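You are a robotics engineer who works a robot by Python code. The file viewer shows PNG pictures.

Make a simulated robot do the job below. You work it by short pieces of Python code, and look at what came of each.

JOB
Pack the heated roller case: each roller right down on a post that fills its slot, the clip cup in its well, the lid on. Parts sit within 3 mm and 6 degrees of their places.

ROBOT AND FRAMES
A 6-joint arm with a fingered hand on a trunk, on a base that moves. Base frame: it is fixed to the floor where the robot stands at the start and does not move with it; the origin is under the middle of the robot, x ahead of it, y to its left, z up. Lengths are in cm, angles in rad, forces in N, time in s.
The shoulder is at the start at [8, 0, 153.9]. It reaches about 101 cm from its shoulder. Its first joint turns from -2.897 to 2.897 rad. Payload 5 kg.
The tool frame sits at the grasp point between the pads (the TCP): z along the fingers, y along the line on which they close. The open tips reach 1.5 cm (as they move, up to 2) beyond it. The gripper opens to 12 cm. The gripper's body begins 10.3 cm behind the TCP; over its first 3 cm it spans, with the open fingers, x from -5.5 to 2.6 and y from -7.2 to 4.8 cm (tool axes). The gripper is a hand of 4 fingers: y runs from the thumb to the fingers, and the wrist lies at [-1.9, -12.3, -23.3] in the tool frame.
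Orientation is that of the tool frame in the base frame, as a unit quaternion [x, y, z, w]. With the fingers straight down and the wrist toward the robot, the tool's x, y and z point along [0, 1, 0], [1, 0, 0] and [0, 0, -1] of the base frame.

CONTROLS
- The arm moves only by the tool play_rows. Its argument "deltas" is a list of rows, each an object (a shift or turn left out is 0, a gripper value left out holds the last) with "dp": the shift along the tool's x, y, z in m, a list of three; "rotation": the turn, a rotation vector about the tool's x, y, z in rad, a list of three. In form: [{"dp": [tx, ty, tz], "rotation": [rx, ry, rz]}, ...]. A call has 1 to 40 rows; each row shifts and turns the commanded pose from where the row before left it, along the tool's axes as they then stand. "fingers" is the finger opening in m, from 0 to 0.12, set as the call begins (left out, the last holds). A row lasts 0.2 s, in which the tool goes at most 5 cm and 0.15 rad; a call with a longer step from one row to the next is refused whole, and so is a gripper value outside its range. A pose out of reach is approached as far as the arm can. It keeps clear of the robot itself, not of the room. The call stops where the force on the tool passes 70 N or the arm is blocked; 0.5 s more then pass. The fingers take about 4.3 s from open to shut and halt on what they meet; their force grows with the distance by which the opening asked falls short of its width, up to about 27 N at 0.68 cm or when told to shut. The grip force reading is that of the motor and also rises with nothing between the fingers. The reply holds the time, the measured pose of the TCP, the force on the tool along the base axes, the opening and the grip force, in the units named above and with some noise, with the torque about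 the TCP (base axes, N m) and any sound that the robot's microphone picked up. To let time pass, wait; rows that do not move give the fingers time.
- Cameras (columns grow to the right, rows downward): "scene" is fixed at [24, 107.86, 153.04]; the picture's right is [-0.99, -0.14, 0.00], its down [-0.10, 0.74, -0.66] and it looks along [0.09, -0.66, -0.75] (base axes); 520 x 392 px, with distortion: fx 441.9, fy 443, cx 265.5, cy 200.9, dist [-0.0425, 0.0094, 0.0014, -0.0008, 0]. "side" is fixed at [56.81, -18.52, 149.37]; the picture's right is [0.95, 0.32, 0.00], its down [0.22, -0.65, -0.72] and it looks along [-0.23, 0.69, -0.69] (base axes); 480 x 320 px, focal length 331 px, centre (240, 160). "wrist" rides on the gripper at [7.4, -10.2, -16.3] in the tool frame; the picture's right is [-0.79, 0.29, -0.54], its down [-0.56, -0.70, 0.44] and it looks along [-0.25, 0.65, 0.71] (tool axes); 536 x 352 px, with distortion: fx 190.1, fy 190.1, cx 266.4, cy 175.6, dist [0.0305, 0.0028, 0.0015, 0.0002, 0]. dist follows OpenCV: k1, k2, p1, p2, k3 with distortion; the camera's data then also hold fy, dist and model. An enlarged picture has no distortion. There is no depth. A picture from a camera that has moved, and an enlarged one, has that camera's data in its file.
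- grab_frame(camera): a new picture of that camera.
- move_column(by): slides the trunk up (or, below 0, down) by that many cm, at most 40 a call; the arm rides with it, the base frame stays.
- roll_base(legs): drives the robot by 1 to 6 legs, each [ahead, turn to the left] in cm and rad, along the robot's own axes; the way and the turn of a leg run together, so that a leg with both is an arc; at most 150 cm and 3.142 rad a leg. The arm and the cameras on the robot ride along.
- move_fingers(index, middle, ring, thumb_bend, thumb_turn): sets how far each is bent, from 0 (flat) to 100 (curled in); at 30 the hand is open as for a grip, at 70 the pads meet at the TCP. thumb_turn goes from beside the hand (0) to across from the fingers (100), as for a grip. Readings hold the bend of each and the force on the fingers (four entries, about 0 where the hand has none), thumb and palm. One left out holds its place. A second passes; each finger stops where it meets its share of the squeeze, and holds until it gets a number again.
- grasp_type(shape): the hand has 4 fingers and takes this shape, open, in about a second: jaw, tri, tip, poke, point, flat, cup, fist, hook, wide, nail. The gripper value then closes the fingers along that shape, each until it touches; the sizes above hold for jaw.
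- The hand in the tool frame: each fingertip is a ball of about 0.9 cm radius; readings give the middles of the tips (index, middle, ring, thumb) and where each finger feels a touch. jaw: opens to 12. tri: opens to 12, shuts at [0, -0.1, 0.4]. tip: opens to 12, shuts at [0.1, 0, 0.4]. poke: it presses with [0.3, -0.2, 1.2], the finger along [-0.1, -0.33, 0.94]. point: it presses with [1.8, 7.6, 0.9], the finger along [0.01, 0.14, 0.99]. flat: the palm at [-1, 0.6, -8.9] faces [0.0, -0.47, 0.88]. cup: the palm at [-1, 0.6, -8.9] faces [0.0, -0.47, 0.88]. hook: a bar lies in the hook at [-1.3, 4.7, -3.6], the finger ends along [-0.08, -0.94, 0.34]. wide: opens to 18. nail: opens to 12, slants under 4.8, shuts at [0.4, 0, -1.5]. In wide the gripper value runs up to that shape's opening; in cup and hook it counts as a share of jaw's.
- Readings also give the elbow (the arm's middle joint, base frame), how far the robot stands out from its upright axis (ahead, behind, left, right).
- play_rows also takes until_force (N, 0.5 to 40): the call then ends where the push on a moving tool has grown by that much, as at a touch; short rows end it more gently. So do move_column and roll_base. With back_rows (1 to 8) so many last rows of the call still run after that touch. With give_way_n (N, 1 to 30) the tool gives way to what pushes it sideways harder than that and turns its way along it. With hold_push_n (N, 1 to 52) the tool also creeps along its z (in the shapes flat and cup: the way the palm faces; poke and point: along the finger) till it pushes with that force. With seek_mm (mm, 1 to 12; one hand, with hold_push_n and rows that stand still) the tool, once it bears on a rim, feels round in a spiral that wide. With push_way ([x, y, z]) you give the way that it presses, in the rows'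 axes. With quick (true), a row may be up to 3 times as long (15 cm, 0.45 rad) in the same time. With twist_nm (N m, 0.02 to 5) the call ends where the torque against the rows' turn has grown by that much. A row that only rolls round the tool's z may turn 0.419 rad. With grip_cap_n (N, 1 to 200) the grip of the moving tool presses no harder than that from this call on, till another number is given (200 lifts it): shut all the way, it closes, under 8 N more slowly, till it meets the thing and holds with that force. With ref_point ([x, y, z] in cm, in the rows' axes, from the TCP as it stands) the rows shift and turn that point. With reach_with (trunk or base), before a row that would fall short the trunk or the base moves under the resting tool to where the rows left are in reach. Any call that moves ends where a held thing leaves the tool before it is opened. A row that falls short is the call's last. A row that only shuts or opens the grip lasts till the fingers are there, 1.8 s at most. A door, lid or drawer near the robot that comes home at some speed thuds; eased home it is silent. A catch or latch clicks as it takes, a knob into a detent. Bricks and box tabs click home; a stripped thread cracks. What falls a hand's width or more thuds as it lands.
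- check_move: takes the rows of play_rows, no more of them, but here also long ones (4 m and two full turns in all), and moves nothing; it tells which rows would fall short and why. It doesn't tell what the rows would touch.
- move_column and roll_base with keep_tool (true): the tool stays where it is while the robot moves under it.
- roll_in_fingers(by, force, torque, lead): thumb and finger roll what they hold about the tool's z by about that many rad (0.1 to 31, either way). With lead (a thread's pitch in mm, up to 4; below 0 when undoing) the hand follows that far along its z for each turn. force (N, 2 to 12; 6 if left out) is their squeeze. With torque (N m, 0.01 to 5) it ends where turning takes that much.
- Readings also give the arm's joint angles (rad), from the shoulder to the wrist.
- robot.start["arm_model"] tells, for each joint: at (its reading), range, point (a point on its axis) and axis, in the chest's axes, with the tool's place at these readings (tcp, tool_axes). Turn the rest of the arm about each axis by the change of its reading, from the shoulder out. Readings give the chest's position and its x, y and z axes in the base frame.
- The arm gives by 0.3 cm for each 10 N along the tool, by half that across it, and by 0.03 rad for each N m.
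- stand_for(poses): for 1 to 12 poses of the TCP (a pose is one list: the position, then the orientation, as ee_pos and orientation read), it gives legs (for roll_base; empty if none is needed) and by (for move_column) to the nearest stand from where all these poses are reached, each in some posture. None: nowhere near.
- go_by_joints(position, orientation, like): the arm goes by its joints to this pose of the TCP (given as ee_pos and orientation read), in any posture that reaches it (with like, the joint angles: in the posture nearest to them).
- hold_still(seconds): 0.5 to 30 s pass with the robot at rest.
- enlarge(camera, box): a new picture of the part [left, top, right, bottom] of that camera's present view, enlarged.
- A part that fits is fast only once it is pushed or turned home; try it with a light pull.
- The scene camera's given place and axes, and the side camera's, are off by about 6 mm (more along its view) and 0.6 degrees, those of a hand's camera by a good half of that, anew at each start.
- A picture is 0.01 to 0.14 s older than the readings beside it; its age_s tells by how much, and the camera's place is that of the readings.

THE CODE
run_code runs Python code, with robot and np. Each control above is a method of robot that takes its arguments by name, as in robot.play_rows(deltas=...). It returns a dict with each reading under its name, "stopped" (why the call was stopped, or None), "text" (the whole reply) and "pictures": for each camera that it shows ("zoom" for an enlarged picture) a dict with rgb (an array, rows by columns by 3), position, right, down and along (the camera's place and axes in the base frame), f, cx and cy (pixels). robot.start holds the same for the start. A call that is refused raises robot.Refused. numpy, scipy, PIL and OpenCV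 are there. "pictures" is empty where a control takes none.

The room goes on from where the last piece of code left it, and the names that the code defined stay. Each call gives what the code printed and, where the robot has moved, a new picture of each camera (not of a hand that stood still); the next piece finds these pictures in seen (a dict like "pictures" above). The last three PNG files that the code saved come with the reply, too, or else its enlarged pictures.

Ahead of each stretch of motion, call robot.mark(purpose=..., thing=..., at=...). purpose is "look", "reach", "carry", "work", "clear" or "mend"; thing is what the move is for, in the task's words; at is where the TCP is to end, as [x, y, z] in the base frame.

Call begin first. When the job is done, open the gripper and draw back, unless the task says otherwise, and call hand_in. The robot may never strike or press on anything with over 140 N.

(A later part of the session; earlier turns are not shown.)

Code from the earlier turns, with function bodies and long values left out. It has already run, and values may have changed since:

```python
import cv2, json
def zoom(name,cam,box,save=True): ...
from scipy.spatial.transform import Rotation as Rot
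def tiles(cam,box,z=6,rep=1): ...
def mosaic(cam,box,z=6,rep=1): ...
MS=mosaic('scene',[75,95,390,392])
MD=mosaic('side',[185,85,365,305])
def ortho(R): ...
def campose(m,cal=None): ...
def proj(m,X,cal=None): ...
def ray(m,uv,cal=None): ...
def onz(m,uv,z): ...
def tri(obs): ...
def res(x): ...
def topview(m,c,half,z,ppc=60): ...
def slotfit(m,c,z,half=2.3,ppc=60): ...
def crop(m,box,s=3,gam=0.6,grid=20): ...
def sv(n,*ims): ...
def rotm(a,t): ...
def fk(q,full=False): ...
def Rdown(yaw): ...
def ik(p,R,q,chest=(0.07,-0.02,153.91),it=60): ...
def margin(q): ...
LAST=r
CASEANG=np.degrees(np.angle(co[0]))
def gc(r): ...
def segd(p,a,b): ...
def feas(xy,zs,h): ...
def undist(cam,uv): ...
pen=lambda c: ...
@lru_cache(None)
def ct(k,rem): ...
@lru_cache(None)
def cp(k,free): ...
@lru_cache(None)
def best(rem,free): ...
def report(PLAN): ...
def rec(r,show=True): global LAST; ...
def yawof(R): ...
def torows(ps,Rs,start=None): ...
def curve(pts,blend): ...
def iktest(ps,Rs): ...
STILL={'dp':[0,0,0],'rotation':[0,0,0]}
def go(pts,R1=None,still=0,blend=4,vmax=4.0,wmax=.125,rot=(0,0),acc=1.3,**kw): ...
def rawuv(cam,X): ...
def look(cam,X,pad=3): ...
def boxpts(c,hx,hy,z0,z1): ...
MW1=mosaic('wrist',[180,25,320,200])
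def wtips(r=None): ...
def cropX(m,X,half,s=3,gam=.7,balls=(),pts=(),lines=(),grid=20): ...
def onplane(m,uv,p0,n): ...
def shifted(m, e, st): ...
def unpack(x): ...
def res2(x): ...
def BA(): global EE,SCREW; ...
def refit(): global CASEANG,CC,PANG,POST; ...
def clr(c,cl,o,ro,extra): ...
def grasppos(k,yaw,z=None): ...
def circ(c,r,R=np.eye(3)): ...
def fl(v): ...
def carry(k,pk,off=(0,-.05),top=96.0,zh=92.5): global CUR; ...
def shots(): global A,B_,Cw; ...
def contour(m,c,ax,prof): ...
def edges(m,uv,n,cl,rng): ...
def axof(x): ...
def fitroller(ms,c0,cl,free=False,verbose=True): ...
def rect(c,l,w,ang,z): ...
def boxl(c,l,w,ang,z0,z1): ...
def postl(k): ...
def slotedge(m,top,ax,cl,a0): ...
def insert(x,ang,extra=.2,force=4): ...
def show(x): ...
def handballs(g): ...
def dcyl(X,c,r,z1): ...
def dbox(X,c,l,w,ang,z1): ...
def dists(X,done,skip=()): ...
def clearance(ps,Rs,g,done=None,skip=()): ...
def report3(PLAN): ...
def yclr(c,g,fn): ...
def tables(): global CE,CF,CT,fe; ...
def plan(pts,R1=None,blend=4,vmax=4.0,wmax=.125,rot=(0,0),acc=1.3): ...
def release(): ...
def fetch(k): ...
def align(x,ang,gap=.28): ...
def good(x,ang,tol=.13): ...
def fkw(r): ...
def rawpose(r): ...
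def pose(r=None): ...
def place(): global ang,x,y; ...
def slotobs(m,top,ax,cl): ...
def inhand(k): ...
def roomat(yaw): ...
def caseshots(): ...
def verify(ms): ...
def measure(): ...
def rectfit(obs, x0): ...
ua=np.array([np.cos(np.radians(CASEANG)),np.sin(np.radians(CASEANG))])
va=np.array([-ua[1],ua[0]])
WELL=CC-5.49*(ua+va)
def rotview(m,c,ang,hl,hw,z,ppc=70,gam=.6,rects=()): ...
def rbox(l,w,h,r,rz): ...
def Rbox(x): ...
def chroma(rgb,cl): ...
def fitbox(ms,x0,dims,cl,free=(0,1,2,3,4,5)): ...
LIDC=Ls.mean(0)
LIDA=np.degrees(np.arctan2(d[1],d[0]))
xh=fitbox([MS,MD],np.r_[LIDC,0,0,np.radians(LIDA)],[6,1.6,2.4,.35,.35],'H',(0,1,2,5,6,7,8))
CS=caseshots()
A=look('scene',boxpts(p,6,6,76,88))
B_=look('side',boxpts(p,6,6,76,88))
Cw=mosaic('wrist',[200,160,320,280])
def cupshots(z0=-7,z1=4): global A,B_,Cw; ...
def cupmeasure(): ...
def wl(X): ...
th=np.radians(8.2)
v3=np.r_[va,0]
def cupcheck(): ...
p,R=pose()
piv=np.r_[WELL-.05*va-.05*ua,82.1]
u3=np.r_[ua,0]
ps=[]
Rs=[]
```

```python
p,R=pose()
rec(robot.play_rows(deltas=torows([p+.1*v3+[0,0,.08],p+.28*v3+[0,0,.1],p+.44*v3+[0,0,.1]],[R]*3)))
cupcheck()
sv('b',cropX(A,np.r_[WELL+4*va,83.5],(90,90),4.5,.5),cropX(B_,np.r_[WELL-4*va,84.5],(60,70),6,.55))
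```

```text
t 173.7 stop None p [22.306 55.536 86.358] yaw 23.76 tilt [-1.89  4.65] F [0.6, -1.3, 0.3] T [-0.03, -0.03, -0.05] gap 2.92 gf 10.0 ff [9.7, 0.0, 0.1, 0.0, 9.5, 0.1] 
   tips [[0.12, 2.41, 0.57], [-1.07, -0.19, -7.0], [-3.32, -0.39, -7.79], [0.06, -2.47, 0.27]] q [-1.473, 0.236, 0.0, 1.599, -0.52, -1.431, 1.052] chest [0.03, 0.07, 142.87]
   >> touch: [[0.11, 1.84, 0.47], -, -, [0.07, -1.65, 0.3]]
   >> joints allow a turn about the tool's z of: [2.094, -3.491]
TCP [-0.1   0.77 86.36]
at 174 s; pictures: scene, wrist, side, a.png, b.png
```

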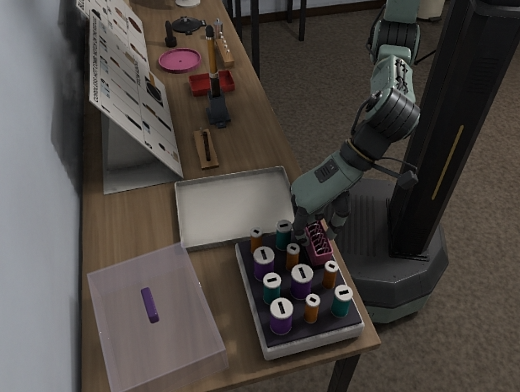

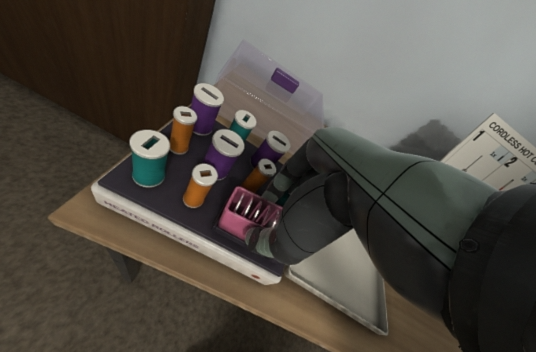

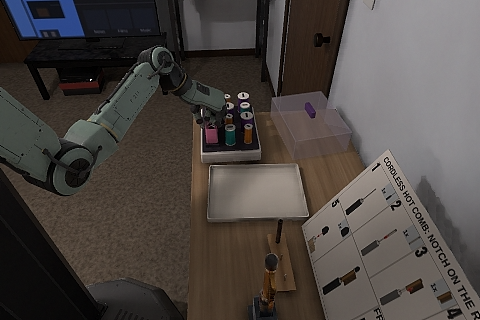

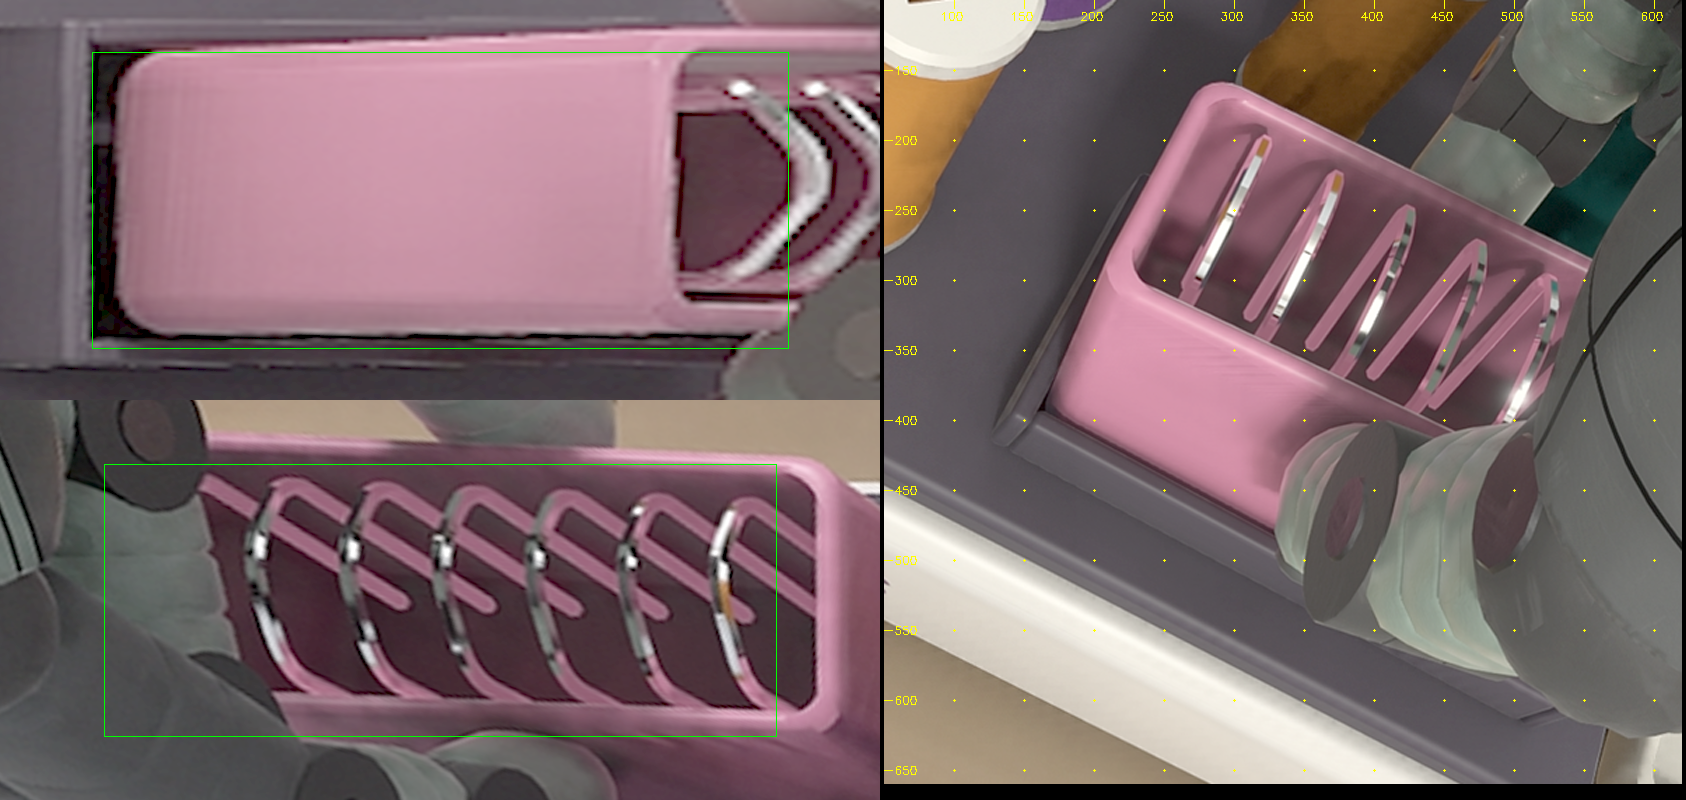

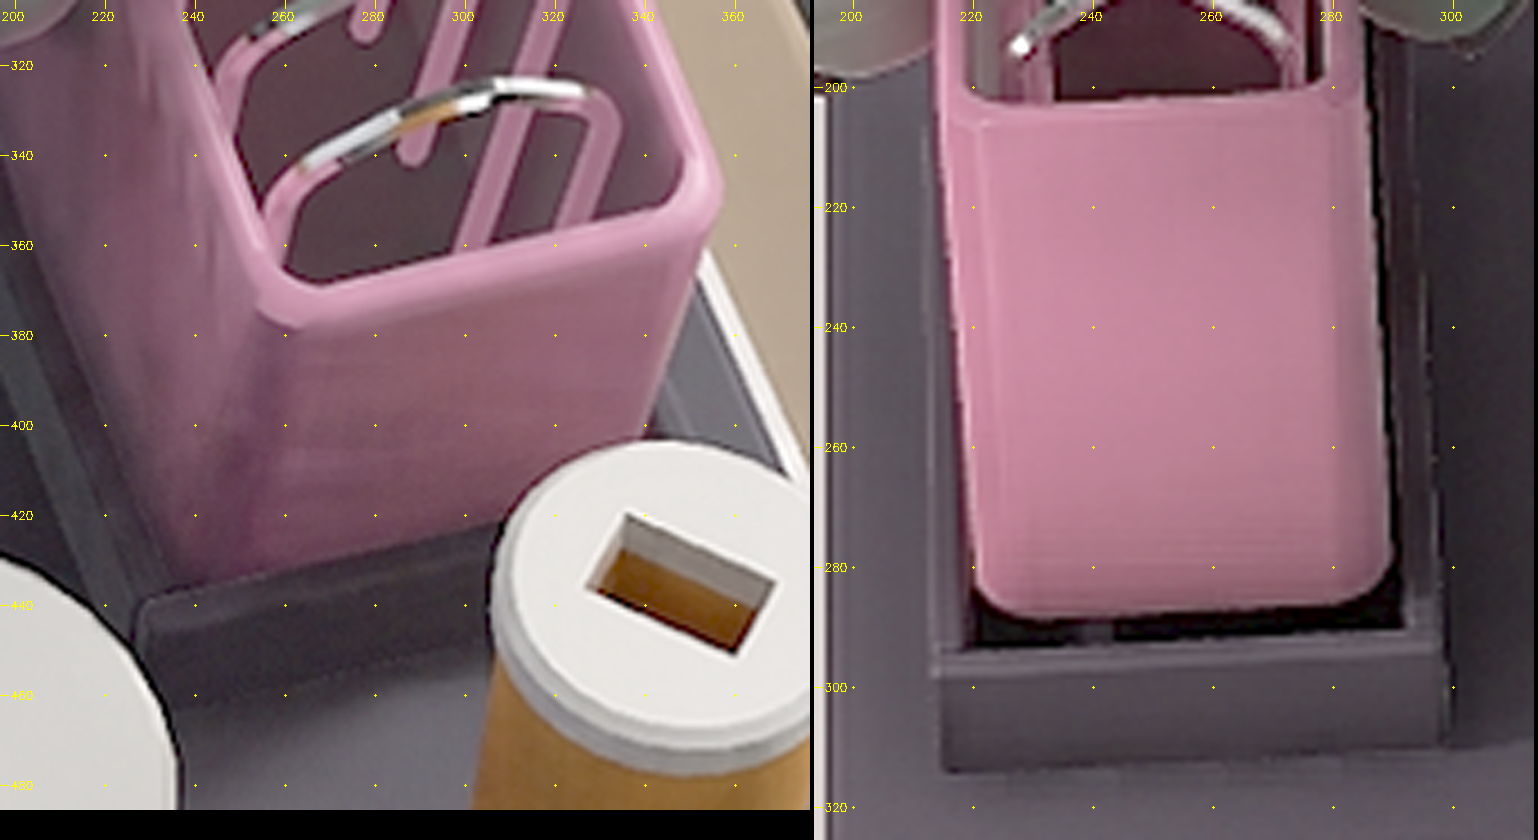

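```python
p,R=pose()
ps=[p+a*v3+[0,0,z]+b*u3 for a,z,b in((0,-.15,0),(-.06,-.3,.01),(-.2,-.45,.03),(-.37,-.58,.04),(-.52,-.69,.05),(-.56,-.76,.05))]
rec(robot.play_rows(deltas=torows(ps,[R]*6),until_force=8))
cupcheck()
sv('b',cropX(A,np.r_[WELL+4*va,83.5],(90,90),4.5,.5),cropX(B_,np.r_[WELL-4*va,84.5],(60,70),6,.55))
```

```text
t 175.1 stop None p [22.596 55.131 85.786] yaw 23.75 tilt [-1.95  4.96] F [0.1, -1.8, 1.9] T [0.01, 0.01, -0.02] gap 2.92 gf 10.4 ff [9.8, 0.0, 0.0, 0.1, 10.0, 0.1] 
   tips [[0.12, 2.41, 0.57], [-1.07, -0.19, -7.0], [-3.32, -0.39, -7.79], [0.07, -2.45, 0.26]] q [-1.466, 0.223, 0.0, 1.599, -0.518, -1.414, 1.054] chest [0.01, 0.05, 142.87]
   >> touch: [[0.14, 1.76, 0.62], -, -, [0.03, -1.69, 0.33]]
   >> joints allow a turn about the tool's z of: [2.094, -3.491]
TCP [ 0.01  0.28 85.79]
at 175 s; pictures: scene, wrist, side, a.png, b.png
```

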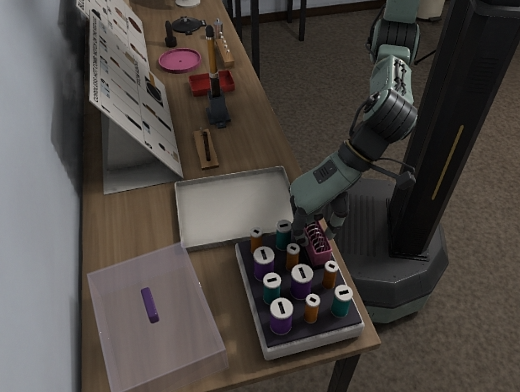

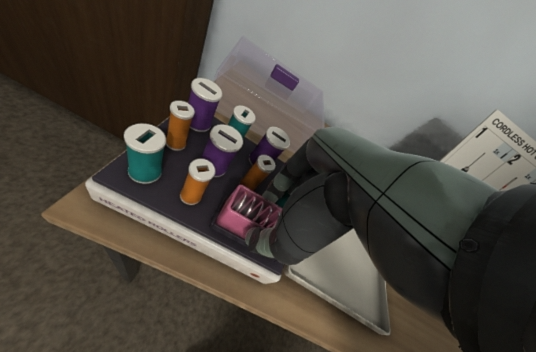

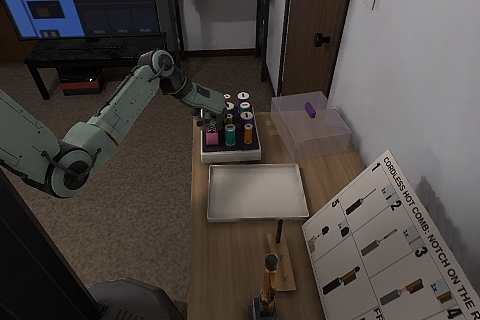

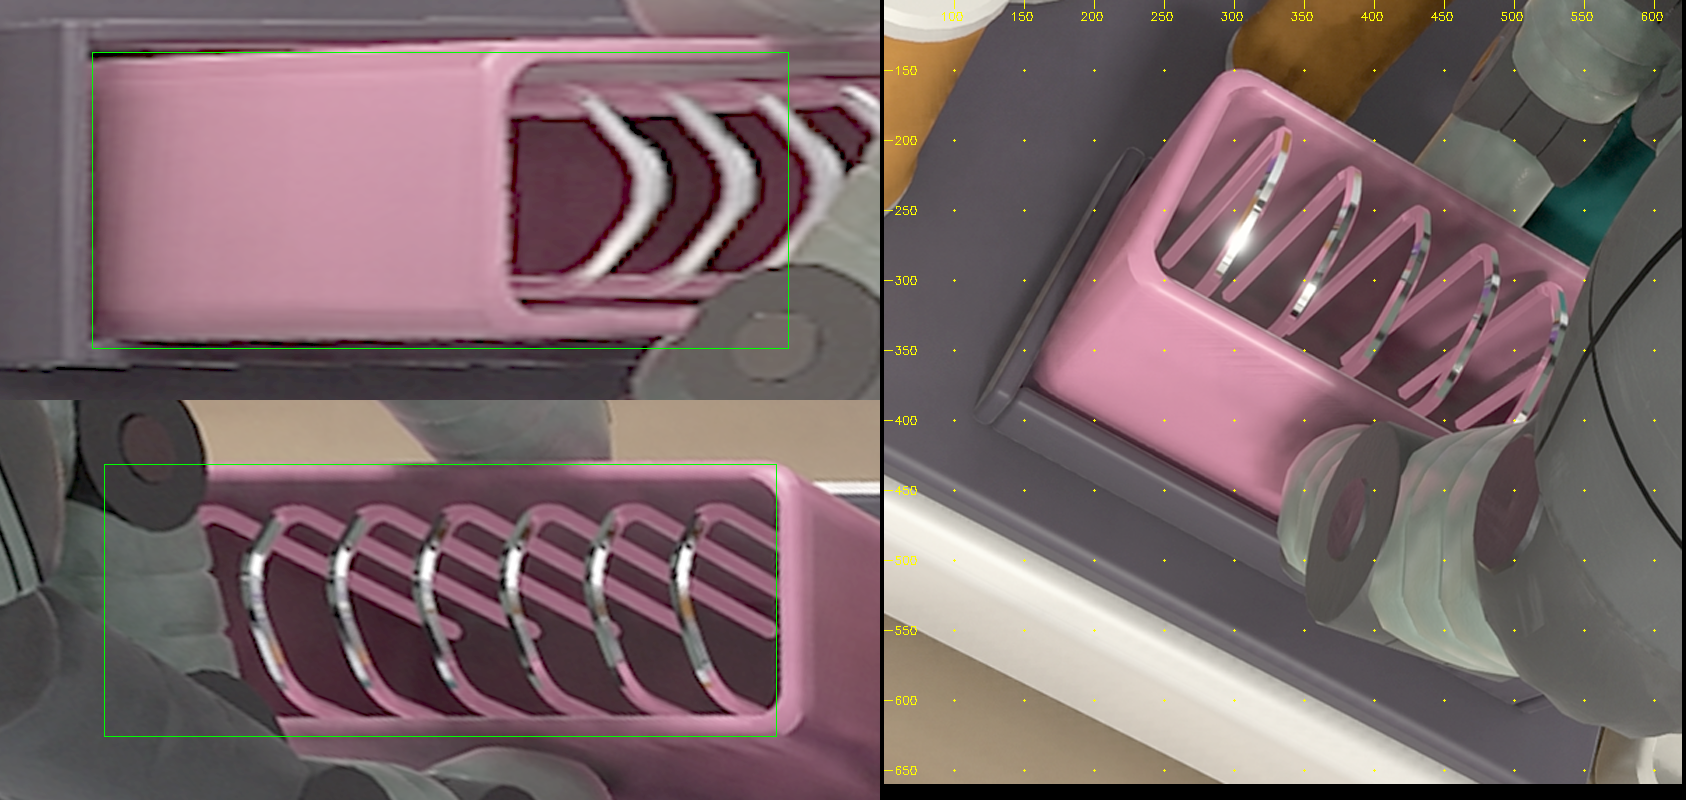

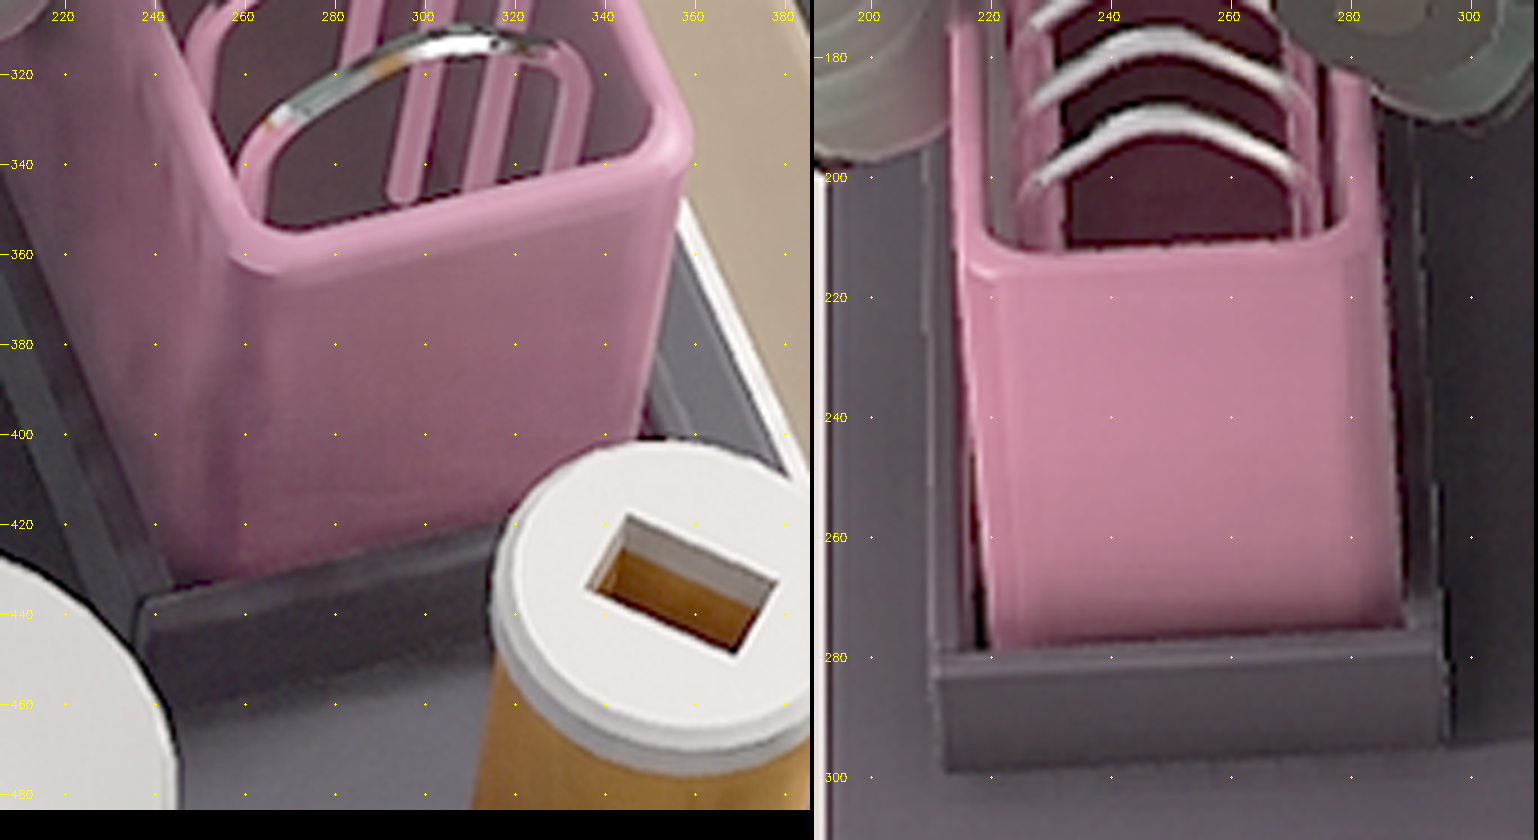

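```python
LY=np.degrees(xh[5])-90; tl=np.r_[(xh[:2]+LIDC[:2])/2,85.95]; RL=Rdown(LY); print(tl,LY)
for h in(135,130,126,122,118,114,110):
    o=[]
    for pp,yy in((tl,LY),(tl+[0,0,6],LY),(tl+[0,0,13.5],LY),(np.r_[CC,99.5],CASEANG),(np.r_[CC,90.5],CASEANG),(np.r_[WELL,93],CASEANG)):
        q,e=ik(pp,Rdown(yy),[-1.2,1.0,0,.9,-.4,-1.2,.7],(0,.1,h),150); o.append((round(e,2),round(margin(q),2),q[[1,3,5]].round(2).tolist()))
    print(h,[(float(a),float(b),c) for a,b,c in o])
qq=lambda R: fl(Rot.from_matrix(R).as_quat())
print(robot.stand_for(poses=[fl(tl)+qq(RL),fl(tl+[0,0,13.5])+qq(RL),fl(np.r_[CC,99.5])+qq(Rdown(CASEANG)),fl(np.r_[CC,90.5])+qq(Rdown(CASEANG))])['text'])
```

```text
[49.704 73.432 85.95 ] 32.169054692513114
135 [(3.01, 0.1, [1.17, 0.13, -0.78]), (0.25, 0.13, [1.23, 0.17, -0.87]), (0.0, 0.55, [1.14, 0.59, -1.17]), (0.0, 0.17, [0.63, 1.63, -1.84]), (0.0, 0.34, [0.53, 1.52, -1.66]), (0.0, 0.18, [0.39, 1.84, -1.83])]
130 [(0.64, 0.27, [1.15, 0.3, -0.92]), (0.0, 0.48, [1.14, 0.51, -1.11]), (0.0, 0.64, [1.17, 0.67, -1.28]), (0.0, 0.08, [0.7, 1.66, -1.93]), (0.0, 0.24, [0.58, 1.59, -1.76]), (0.0, 0.07, [0.46, 1.89, -1.94])]
126 [(0.0, 0.39, [1.15, 0.43, -1.04]), (0.0, 0.58, [1.14, 0.62, -1.21]), (0.0, 0.66, [1.21, 0.7, -1.35]), (0.0, 0.01, [0.76, 1.68, -2.0]), (0.0, 0.17, [0.63, 1.63, -1.84]), (0.0, -0.01, [0.52, 1.93, -2.02])]
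122 [(0.0, 0.54, [1.14, 0.57, -1.16]), (0.0, 0.64, [1.17, 0.68, -1.29]), (0.0, 0.6, [1.26, 0.71, -1.41]), (0.0, -0.05, [0.83, 1.68, -2.06]), (0.0, 0.09, [0.68, 1.66, -1.91]), (0.0, -0.09, [0.59, 1.95, -2.09])]
118 [(0.0, 0.62, [1.15, 0.65, -1.25]), (0.0, 0.65, [1.21, 0.71, -1.36]), (0.0, 0.56, [1.32, 0.69, -1.45]), (0.0, -0.1, [0.91, 1.67, -2.11]), (0.0, 0.03, [0.75, 1.68, -1.98]), (0.0, -0.16, [0.67, 1.96, -2.16])]
114 [(0.0, 0.66, [1.19, 0.69, -1.33]), (0.0, 0.59, [1.26, 0.71, -1.41]), (0.0, 0.53, [1.39, 0.65, -1.48]), (0.0, -0.15, [0.99, 1.65, -2.16]), (0.0, -0.04, [0.82, 1.68, -2.04]), (0.0, -0.22, [0.75, 1.96, -2.22])]
110 [(0.0, 0.62, [1.24, 0.71, -1.39]), (0.0, 0.55, [1.33, 0.69, -1.45]), (0.0, 0.52, [1.48, 0.57, -1.49]), (0.0, -0.19, [1.07, 1.62, -2.2]), (0.0, -0.09, [0.89, 1.68, -2.1]), (0.0, -0.27, [0.84, 1.95, -2.28])]
legs: [[0.0, 1.25], [23.72, 0.0], [0.0, -1.25]]
by: 0.0
at 175 s; pictures: scene, wrist, side
```

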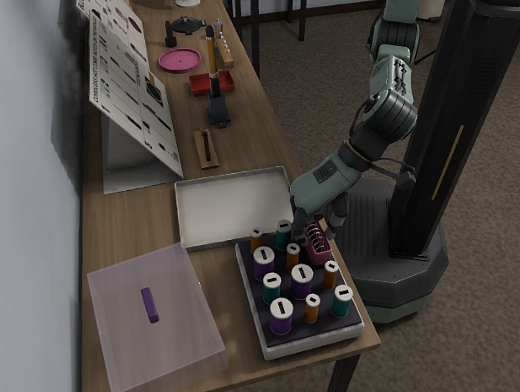

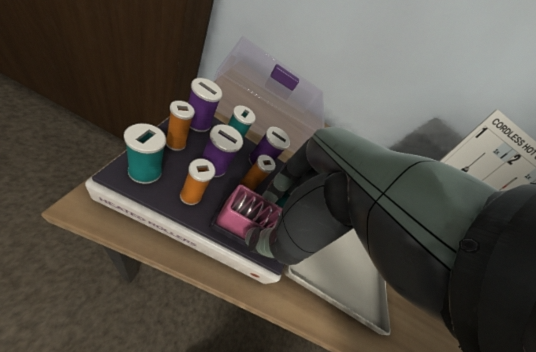

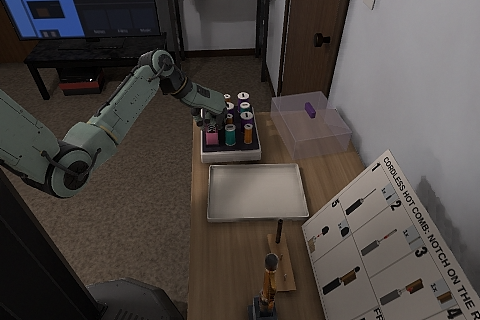

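```python
p,R=pose(); robot.mark(purpose='clear',thing='clip cup',at=fl(p+[0,0,7]))
rec(robot.play_rows(deltas=[STILL],fingers=.044))
d=(tl-p)[:2]; d/=np.linalg.norm(d)
go([np.r_[p[:2],91],np.r_[p[:2]+1.5*d,93.5]],Rdown(25),blend=[(2,2.5)],rot=(2.5,0))
robot.mark(purpose='reach',thing='lid',at=fl(tl))
rec(robot.grasp_type(shape='tri'))
ps,Rs=plan([tl+[0,0,24.5]],RL,vmax=3.4); print(robot.check_move(deltas=torows(ps,Rs))['text'])
```

```text
t 176.6 stop None p [22.538 55.145 85.568] yaw 23.75 tilt [-1.82  4.74] F [-0.8, 0.7, 0.5] T [-0.02, -0.01, 0.01] gap 4.24 gf 0.1 ff [0.1, 0.0, 0.0, 0.0, 0.1, 0.0] 
   tips [[0.05, 3.08, 0.54], [-1.02, -0.41, -5.65], [-3.32, -0.8, -6.54], [-0.05, -3.16, 0.34]] q [-1.466, 0.222, 0.0, 1.595, -0.518, -1.412, 1.056] chest [0.01, 0.09, 142.87]
   >> mean force: [0.1, -0.18, 0.45]
   >> joints allow a turn about the tool's z of: [2.094, -3.491]
7 rows; ik (np.float64(0.38), np.float64(0.06), array([-1.46,  0.33,  0.  ,  1.68, -0.54, -1.63,  0.88]))
t 178.4 stop None p [23.883 55.926 93.439] yaw 24.91 tilt [-0.1   0.06] F [0.6, -0.3, -0.6] T [-0.03, -0.02, -0.01] gap 4.23 gf 0.0 ff [0.0, 0.1, 0.0, 0.1, 0.0, 0.0] 
   tips [[0.05, 3.08, 0.54], [-1.11, -0.46, -5.63], [-3.32, -0.8, -6.54], [-0.05, -3.16, 0.34]] q [-1.456, 0.332, 0.0, 1.682, -0.538, -1.632, 0.885] chest [0.02, 0.1, 142.87]
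   >> joints allow a turn about the tool's z of: [0.698, -2.793]
t 179.3 stop None p [23.885 55.955 93.444] yaw 24.91 tilt [-0.1   0.06] F [0.3, 0.7, -0.7] T [-0.02, -0.04, -0.01] gap 11.23 gf 0.1 ff [0.0, 0.0, 0.1, 0.0, 0.1, 0.1] 
   tips [[1.12, 6.83, 0.36], [-1.24, 6.46, 0.46], [-3.32, -0.8, -6.54], [-0.07, -6.94, 0.3]] q [-1.456, 0.332, 0.0, 1.682, -0.538, -1.63, 0.885] chest [0.01, 0.1, 142.87]
every row is in reach
fingertips at the last pose, as now bent (base frame): [[54.9, 78.0, 110.1], [56.1, 76.1, 110.0], [50.8, 70.2, 117.1], [43.8, 69.7, 110.3]]
at 179 s; pictures: scene, wrist, side
```

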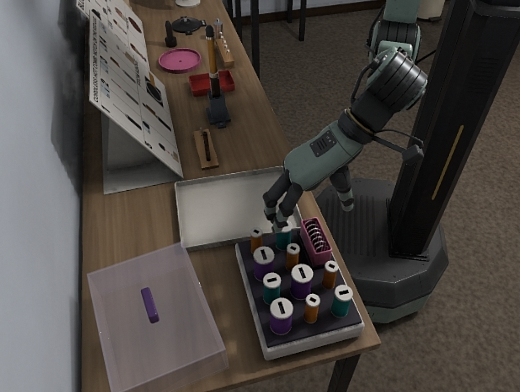

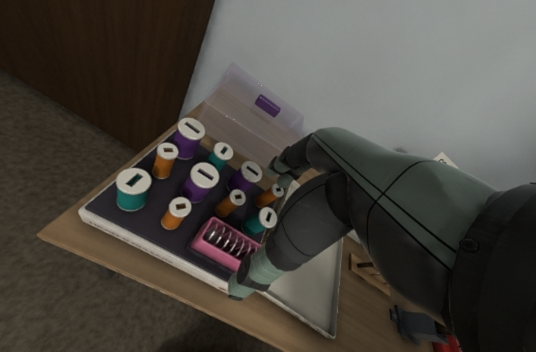

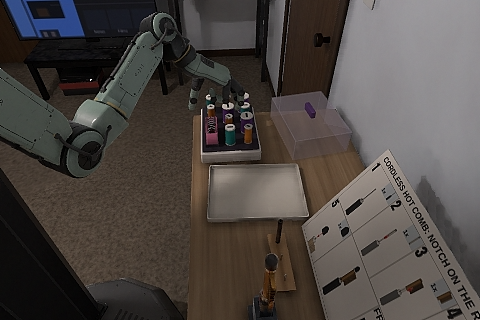

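```python
go([tl+[0,0,24.5]],RL,vmax=3.4,fingers=.036)
p,R=pose(); assert abs(p[2]-110.45)<1 and LAST['stopped'] is None
rec(robot.move_column(by=-21))
CS=caseshots(); verify(CS)
sv('a',np.vstack([rotview(m,WELL,CASEANG+90,5.5,2.5,86.42,ppc=80,gam=.6,rects=[(8.4,3.4)]) for m in CS]),CS[0]['rgb'][100:950,50:950])
p,R=pose(); A=look('scene',boxpts(p,6,6,83,93)); B_=look('side',boxpts(p,6,6,83,93)); Cw=mosaic('wrist',[200,160,310,270])
B=[(t,.9) for t in wtips()]
sv('b',cropX(A,p-[0,0,2],(170,190),1.8,balls=B,grid=0),cropX(B_,p-[0,0,2],(110,110),3,balls=B,grid=0),Cw['rgb'])
```

```text
15 rows; ik (np.float64(0.38), np.float64(0.12), array([-1.11,  1.15,  0.  ,  0.65, -0.34, -1.25,  0.57]))
t 182.9 stop None p [ 49.691  73.436 110.488] yaw 31.85 tilt [-0.16 -0.04] F [-0.3, -0.4, 0.4] T [-0.01, -0.01, -0.01] gap 3.68 gf 0.1 ff [0.1, 0.0, 0.0, 0.0, 0.1, 0.1] 
   tips [[1.14, 2.71, 0.55], [-1.2, 2.74, 0.44], [-3.32, -0.8, -6.54], [0.05, -2.81, 0.33]] q [-1.11, 1.159, 0.0, 0.632, -0.337, -1.243, 0.571] chest [0.0, 0.1, 142.87]
   >> joints allow a turn about the tool's z of: [0.175, -0.873]
t 185.7 stop None p [49.782 73.432 89.687] yaw 31.85 tilt [-0.16 -0.04] F [0.4, -0.4, 0.4] T [0.01, 0.05, 0.0] gap 3.68 gf 0.1 ff [0.0, 0.0, 0.0, 0.0, 0.0, 0.0] 
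   tips [[1.14, 2.71, 0.55], [-1.2, 2.74, 0.44], [-3.32, -0.8, -6.54], [0.05, -2.81, 0.33]] q [-1.108, 1.161, 0.0, 0.632, -0.337, -1.241, 0.571] chest [-0.01, 0.02, 121.99]
T1 e top off [ 0.03 -0.   -0.01] turn 0.2 [1.0, 0.5]
O1 a top off [ 0.01 -0.01 -0.01] turn 0.6 [0.94, 0.74]
O4 g [('scene', array([0.03, 0.05]), np.float64(-0.4))]
P3 f top off [ 0.02  0.01 -0.01] turn 1.2 [1.0, 0.53]
T2 b top off [ 0.04 -0.02 -0.02] turn 0.1 [0.98, 0.57]
T3 j [('scene', array([-0.08,  0.06]), np.float64(-0.4))]
O2 d top off [-0.05  0.   -0.01] turn -1.1 [0.91, 0.76]
P2 c top off [ 0.02 -0.    0.01] turn -0.1 [1.0, 0.47]
O3 i [('scene', array([-0.04,  0.01]), np.float64(-0.5))]
P1 h top off [-0.06  0.01 -0.01] turn -0.0 [1.0, 0.53]
at 186 s; pictures: scene, wrist, side, a.png, b.png
```

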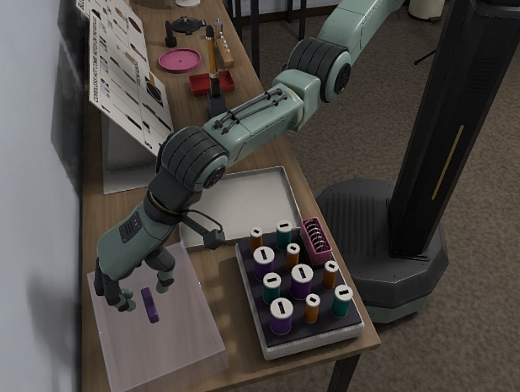

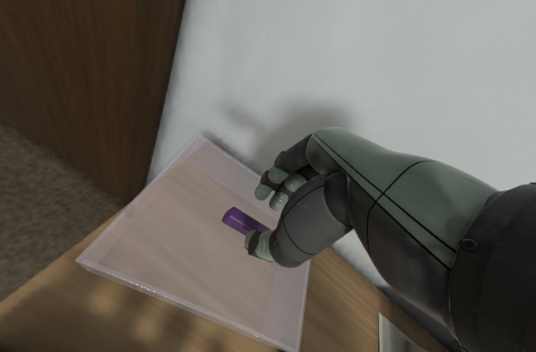

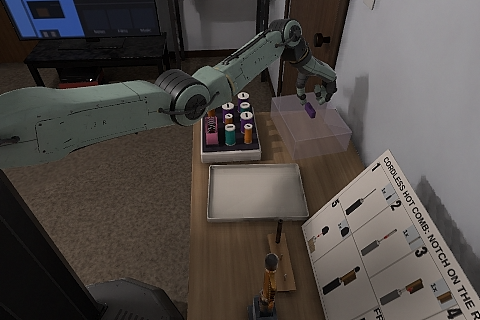

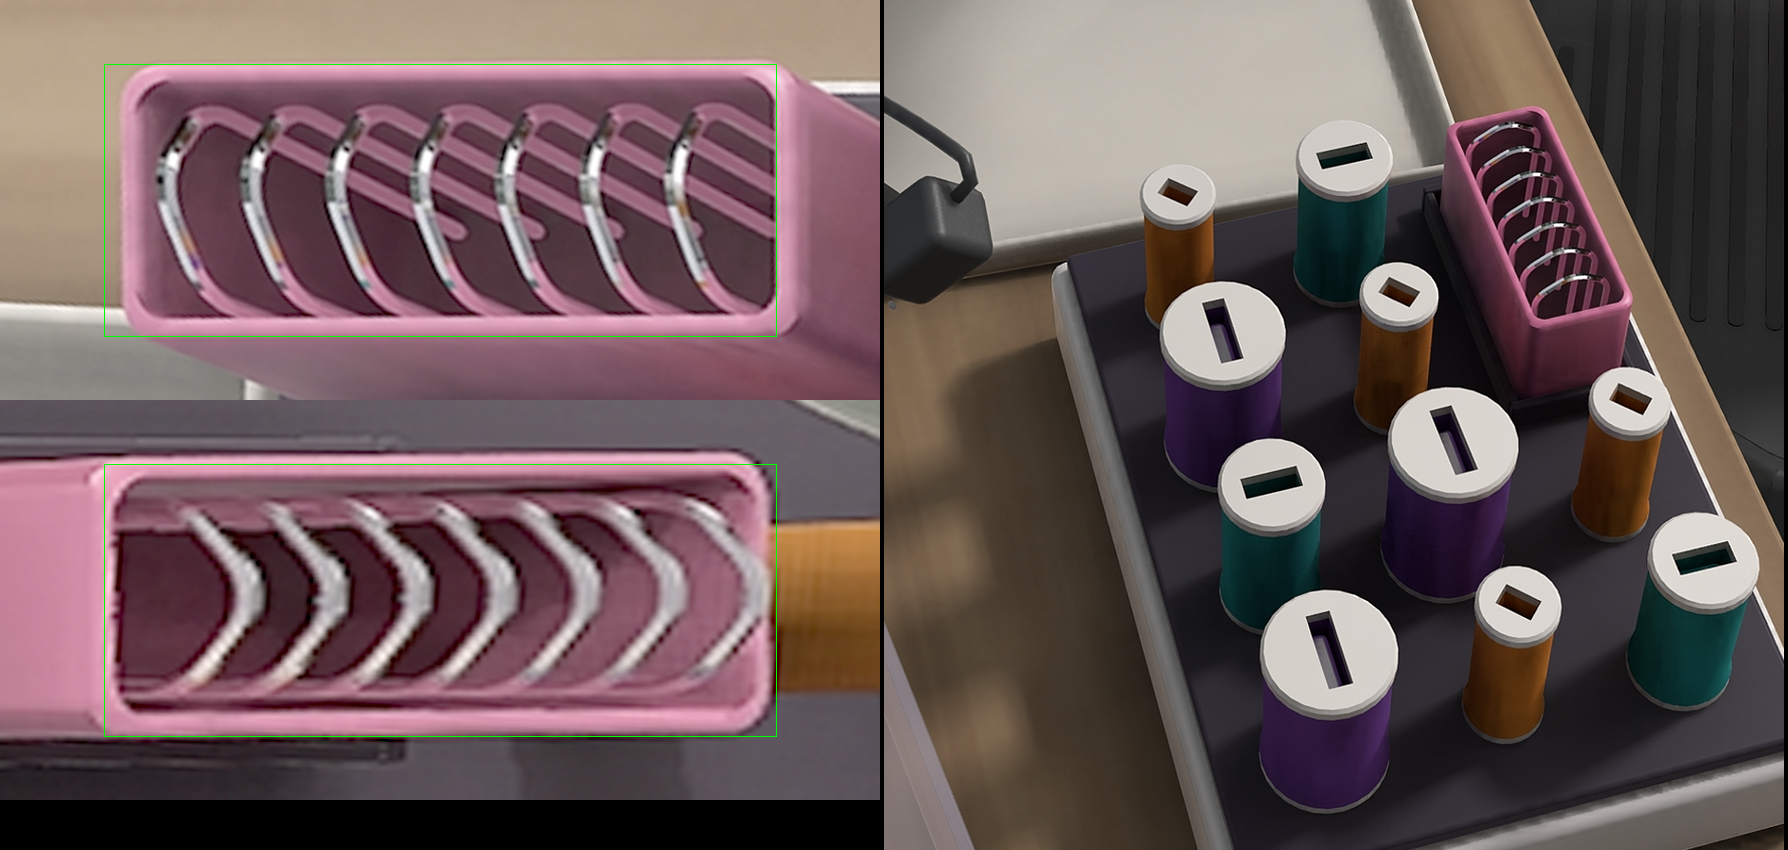

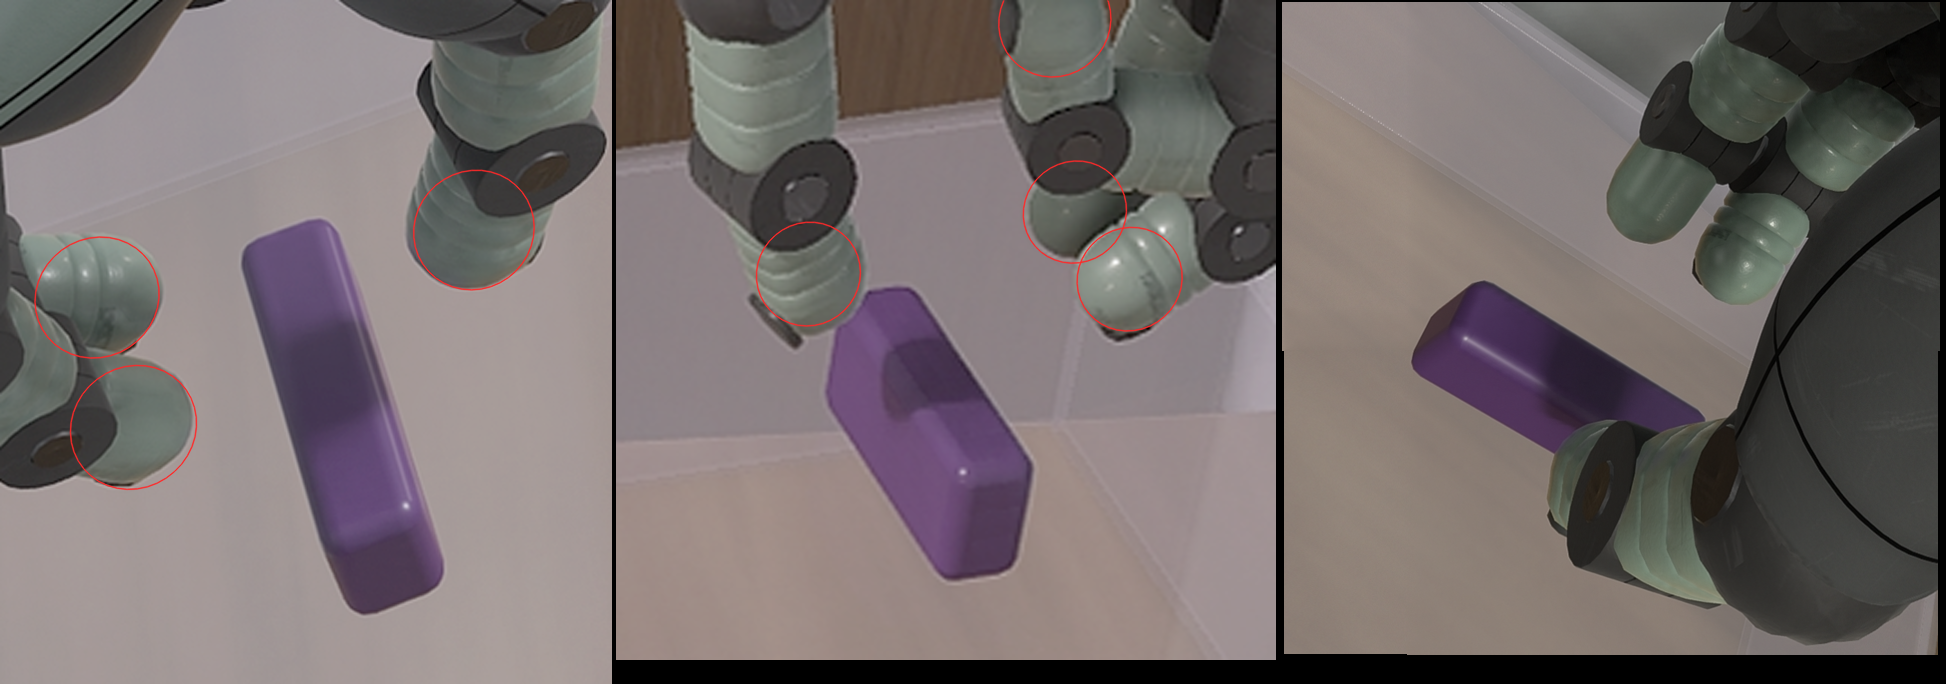

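```python
go([tl+[0,0,.03]],RL,vmax=1.6)
assert max(LAST['finger forces'])<.8
rec(robot.play_rows(deltas=[STILL],fingers=0.0,grip_cap_n=18))
p,R=pose(); X=np.vstack([rect(LIDC,25.5,20,LIDA,z) for z in(75.5,85)]); A=look('scene',X); B_=look('side',X); Cw=mosaic('wrist',[200,160,310,270])
sv('a',cv2.resize(A['rgb'],None,fx=.7,fy=.7,interpolation=cv2.INTER_AREA),B_['rgb'],Cw['rgb'][:600,50:600])
```

```text
5 rows; ik (np.float64(0.53), np.float64(0.02), array([-1.11,  1.14,  0.  ,  0.56, -0.35, -1.16,  0.6 ]))
t 187.1 stop None p [49.758 73.39  85.796] yaw 32.36 tilt [0.16 0.05] F [0.2, 0.1, -1.3] T [-0.01, 0.01, 0.02] gap 3.68 gf 0.1 ff [0.0, 0.0, 0.0, 0.1, 0.1, 0.0] 
   tips [[1.14, 2.71, 0.55], [-1.2, 2.74, 0.44], [-3.32, -0.8, -6.54], [0.05, -2.81, 0.33]] q [-1.11, 1.133, 0.0, 0.576, -0.351, -1.157, 0.595] chest [-0.0, 0.04, 121.98]
   >> joints allow a turn about the tool's z of: [0.175, -0.873]
t 189.0 stop None p [49.765 73.38  85.742] yaw 32.36 tilt [ 0.26 -0.01] F [0.8, 1.1, 0.0] T [0.05, 0.02, 0.02] gap 1.22 gf 17.6 ff [8.1, 6.8, 0.1, 0.0, 14.3, 0.0] 
   tips [[1.09, 1.3, 0.54], [-1.2, 1.35, 0.45], [-3.31, -0.8, -7.05], [0.02, -1.62, 0.27]] q [-1.11, 1.131, 0.0, 0.578, -0.351, -1.157, 0.595] chest [0.01, 0.04, 121.98]
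   >> mean force: [0.26, 0.3, 0.34]
   >> touch: [[1.03, 0.73, 0.52], [-1.17, 0.75, 0.47], -, [-0.01, -0.95, 0.3]]
   >> joints allow a turn about the tool's z of: [0.175, -0.873]
at 189 s; pictures: scene, wrist, side, a.png
```

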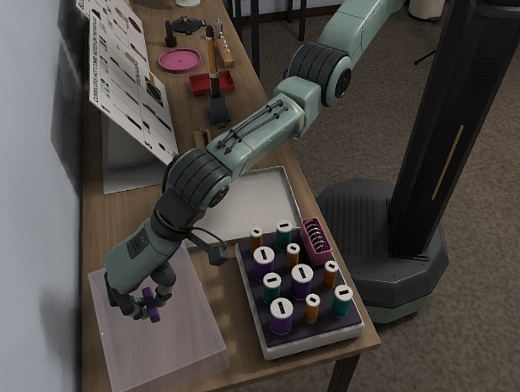

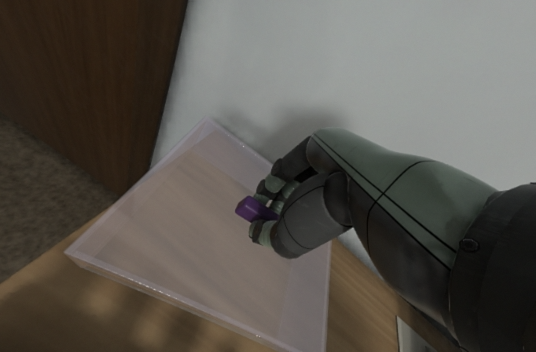

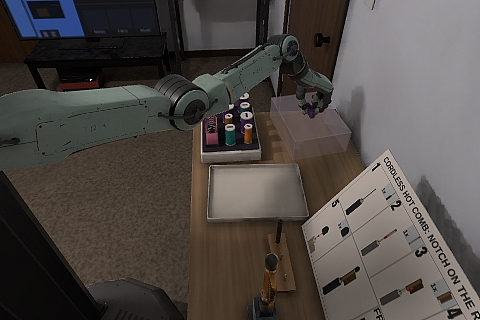

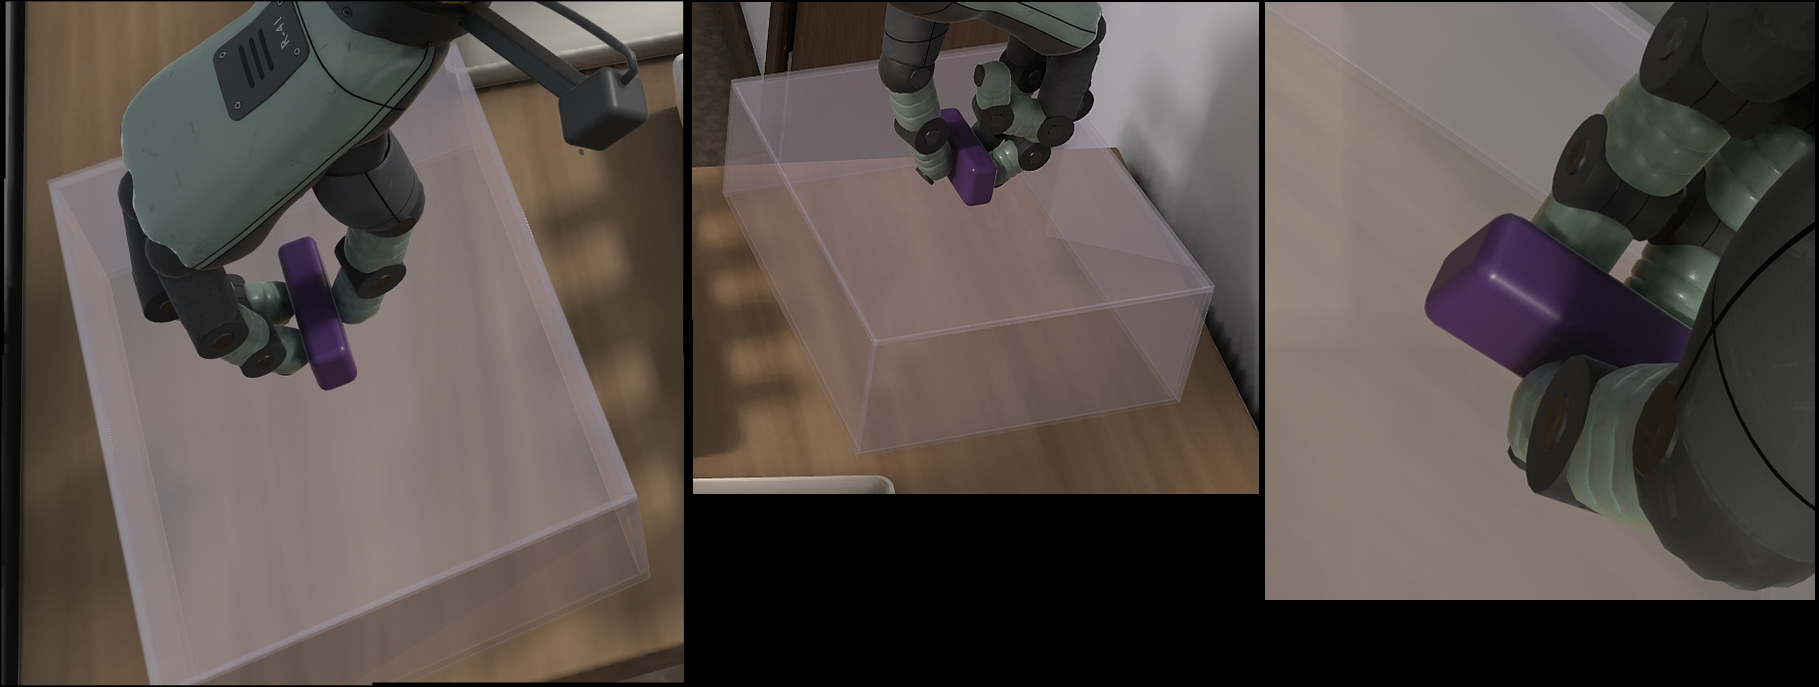

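```python
LIDD=np.array([23.82,18.5,8.13])
def lidcorners(x,D=None):
    D=LIDD if D is None else D
    return x[:3]+np.array([[i*D[0]/2,j*D[1]/2,k*D[2]] for k in(0,1) for i,j in((1,1),(1,-1),(-1,-1),(-1,1))])@Rbox(x).T
ED=[(0,1),(1,2),(2,3),(3,0),(4,5),(5,6),(6,7),(7,4),(0,4),(1,5),(2,6),(3,7)]
def cornerview(m,x,half,s,idx=range(8),gam=.8,lines=True):
    C=lidcorners(x); L=[C[list(e)] for e in ED] if lines else []; o=[]
    for i in idx:
        uv=proj(m,C[i])
        if half<uv[0]<m['rgb'].shape[1]-half and half<uv[1]<m['rgb'].shape[0]-half: o.append(cropX(m,C[i],half,s,gam,lines=L,grid=10)[:int(2*half*s),:int(2*half*s)])
        else: o.append(np.zeros((int(2*half*s),int(2*half*s),3),np.uint8))
    return np.vstack([np.hstack(o[:4]),np.hstack(o[4:])]) if len(o)==8 else np.hstack(o)
xl0=np.r_[LIDC[:2],75.99,0,0,np.radians(LIDA)]
sv('a',cornerview(MS,xl0,24,9)); sv('b',cornerview(MD,xl0,18,12))
def deckview(m,z): return np.hstack([rotview(m,CC+i*8.7*ua+j*11.4*va,CASEANG,1.6,1.6,z,ppc=120,gam=.55,rects=[(0,4),(4,0)]) for i,j in((1,1),(1,-1),(-1,-1),(-1,1))])
sv('c',np.vstack([deckview(m,81.31) for m in(MS,MD,MW1)]))
```

```text
at 189 s; pictures: a.png, b.png, c.png
```

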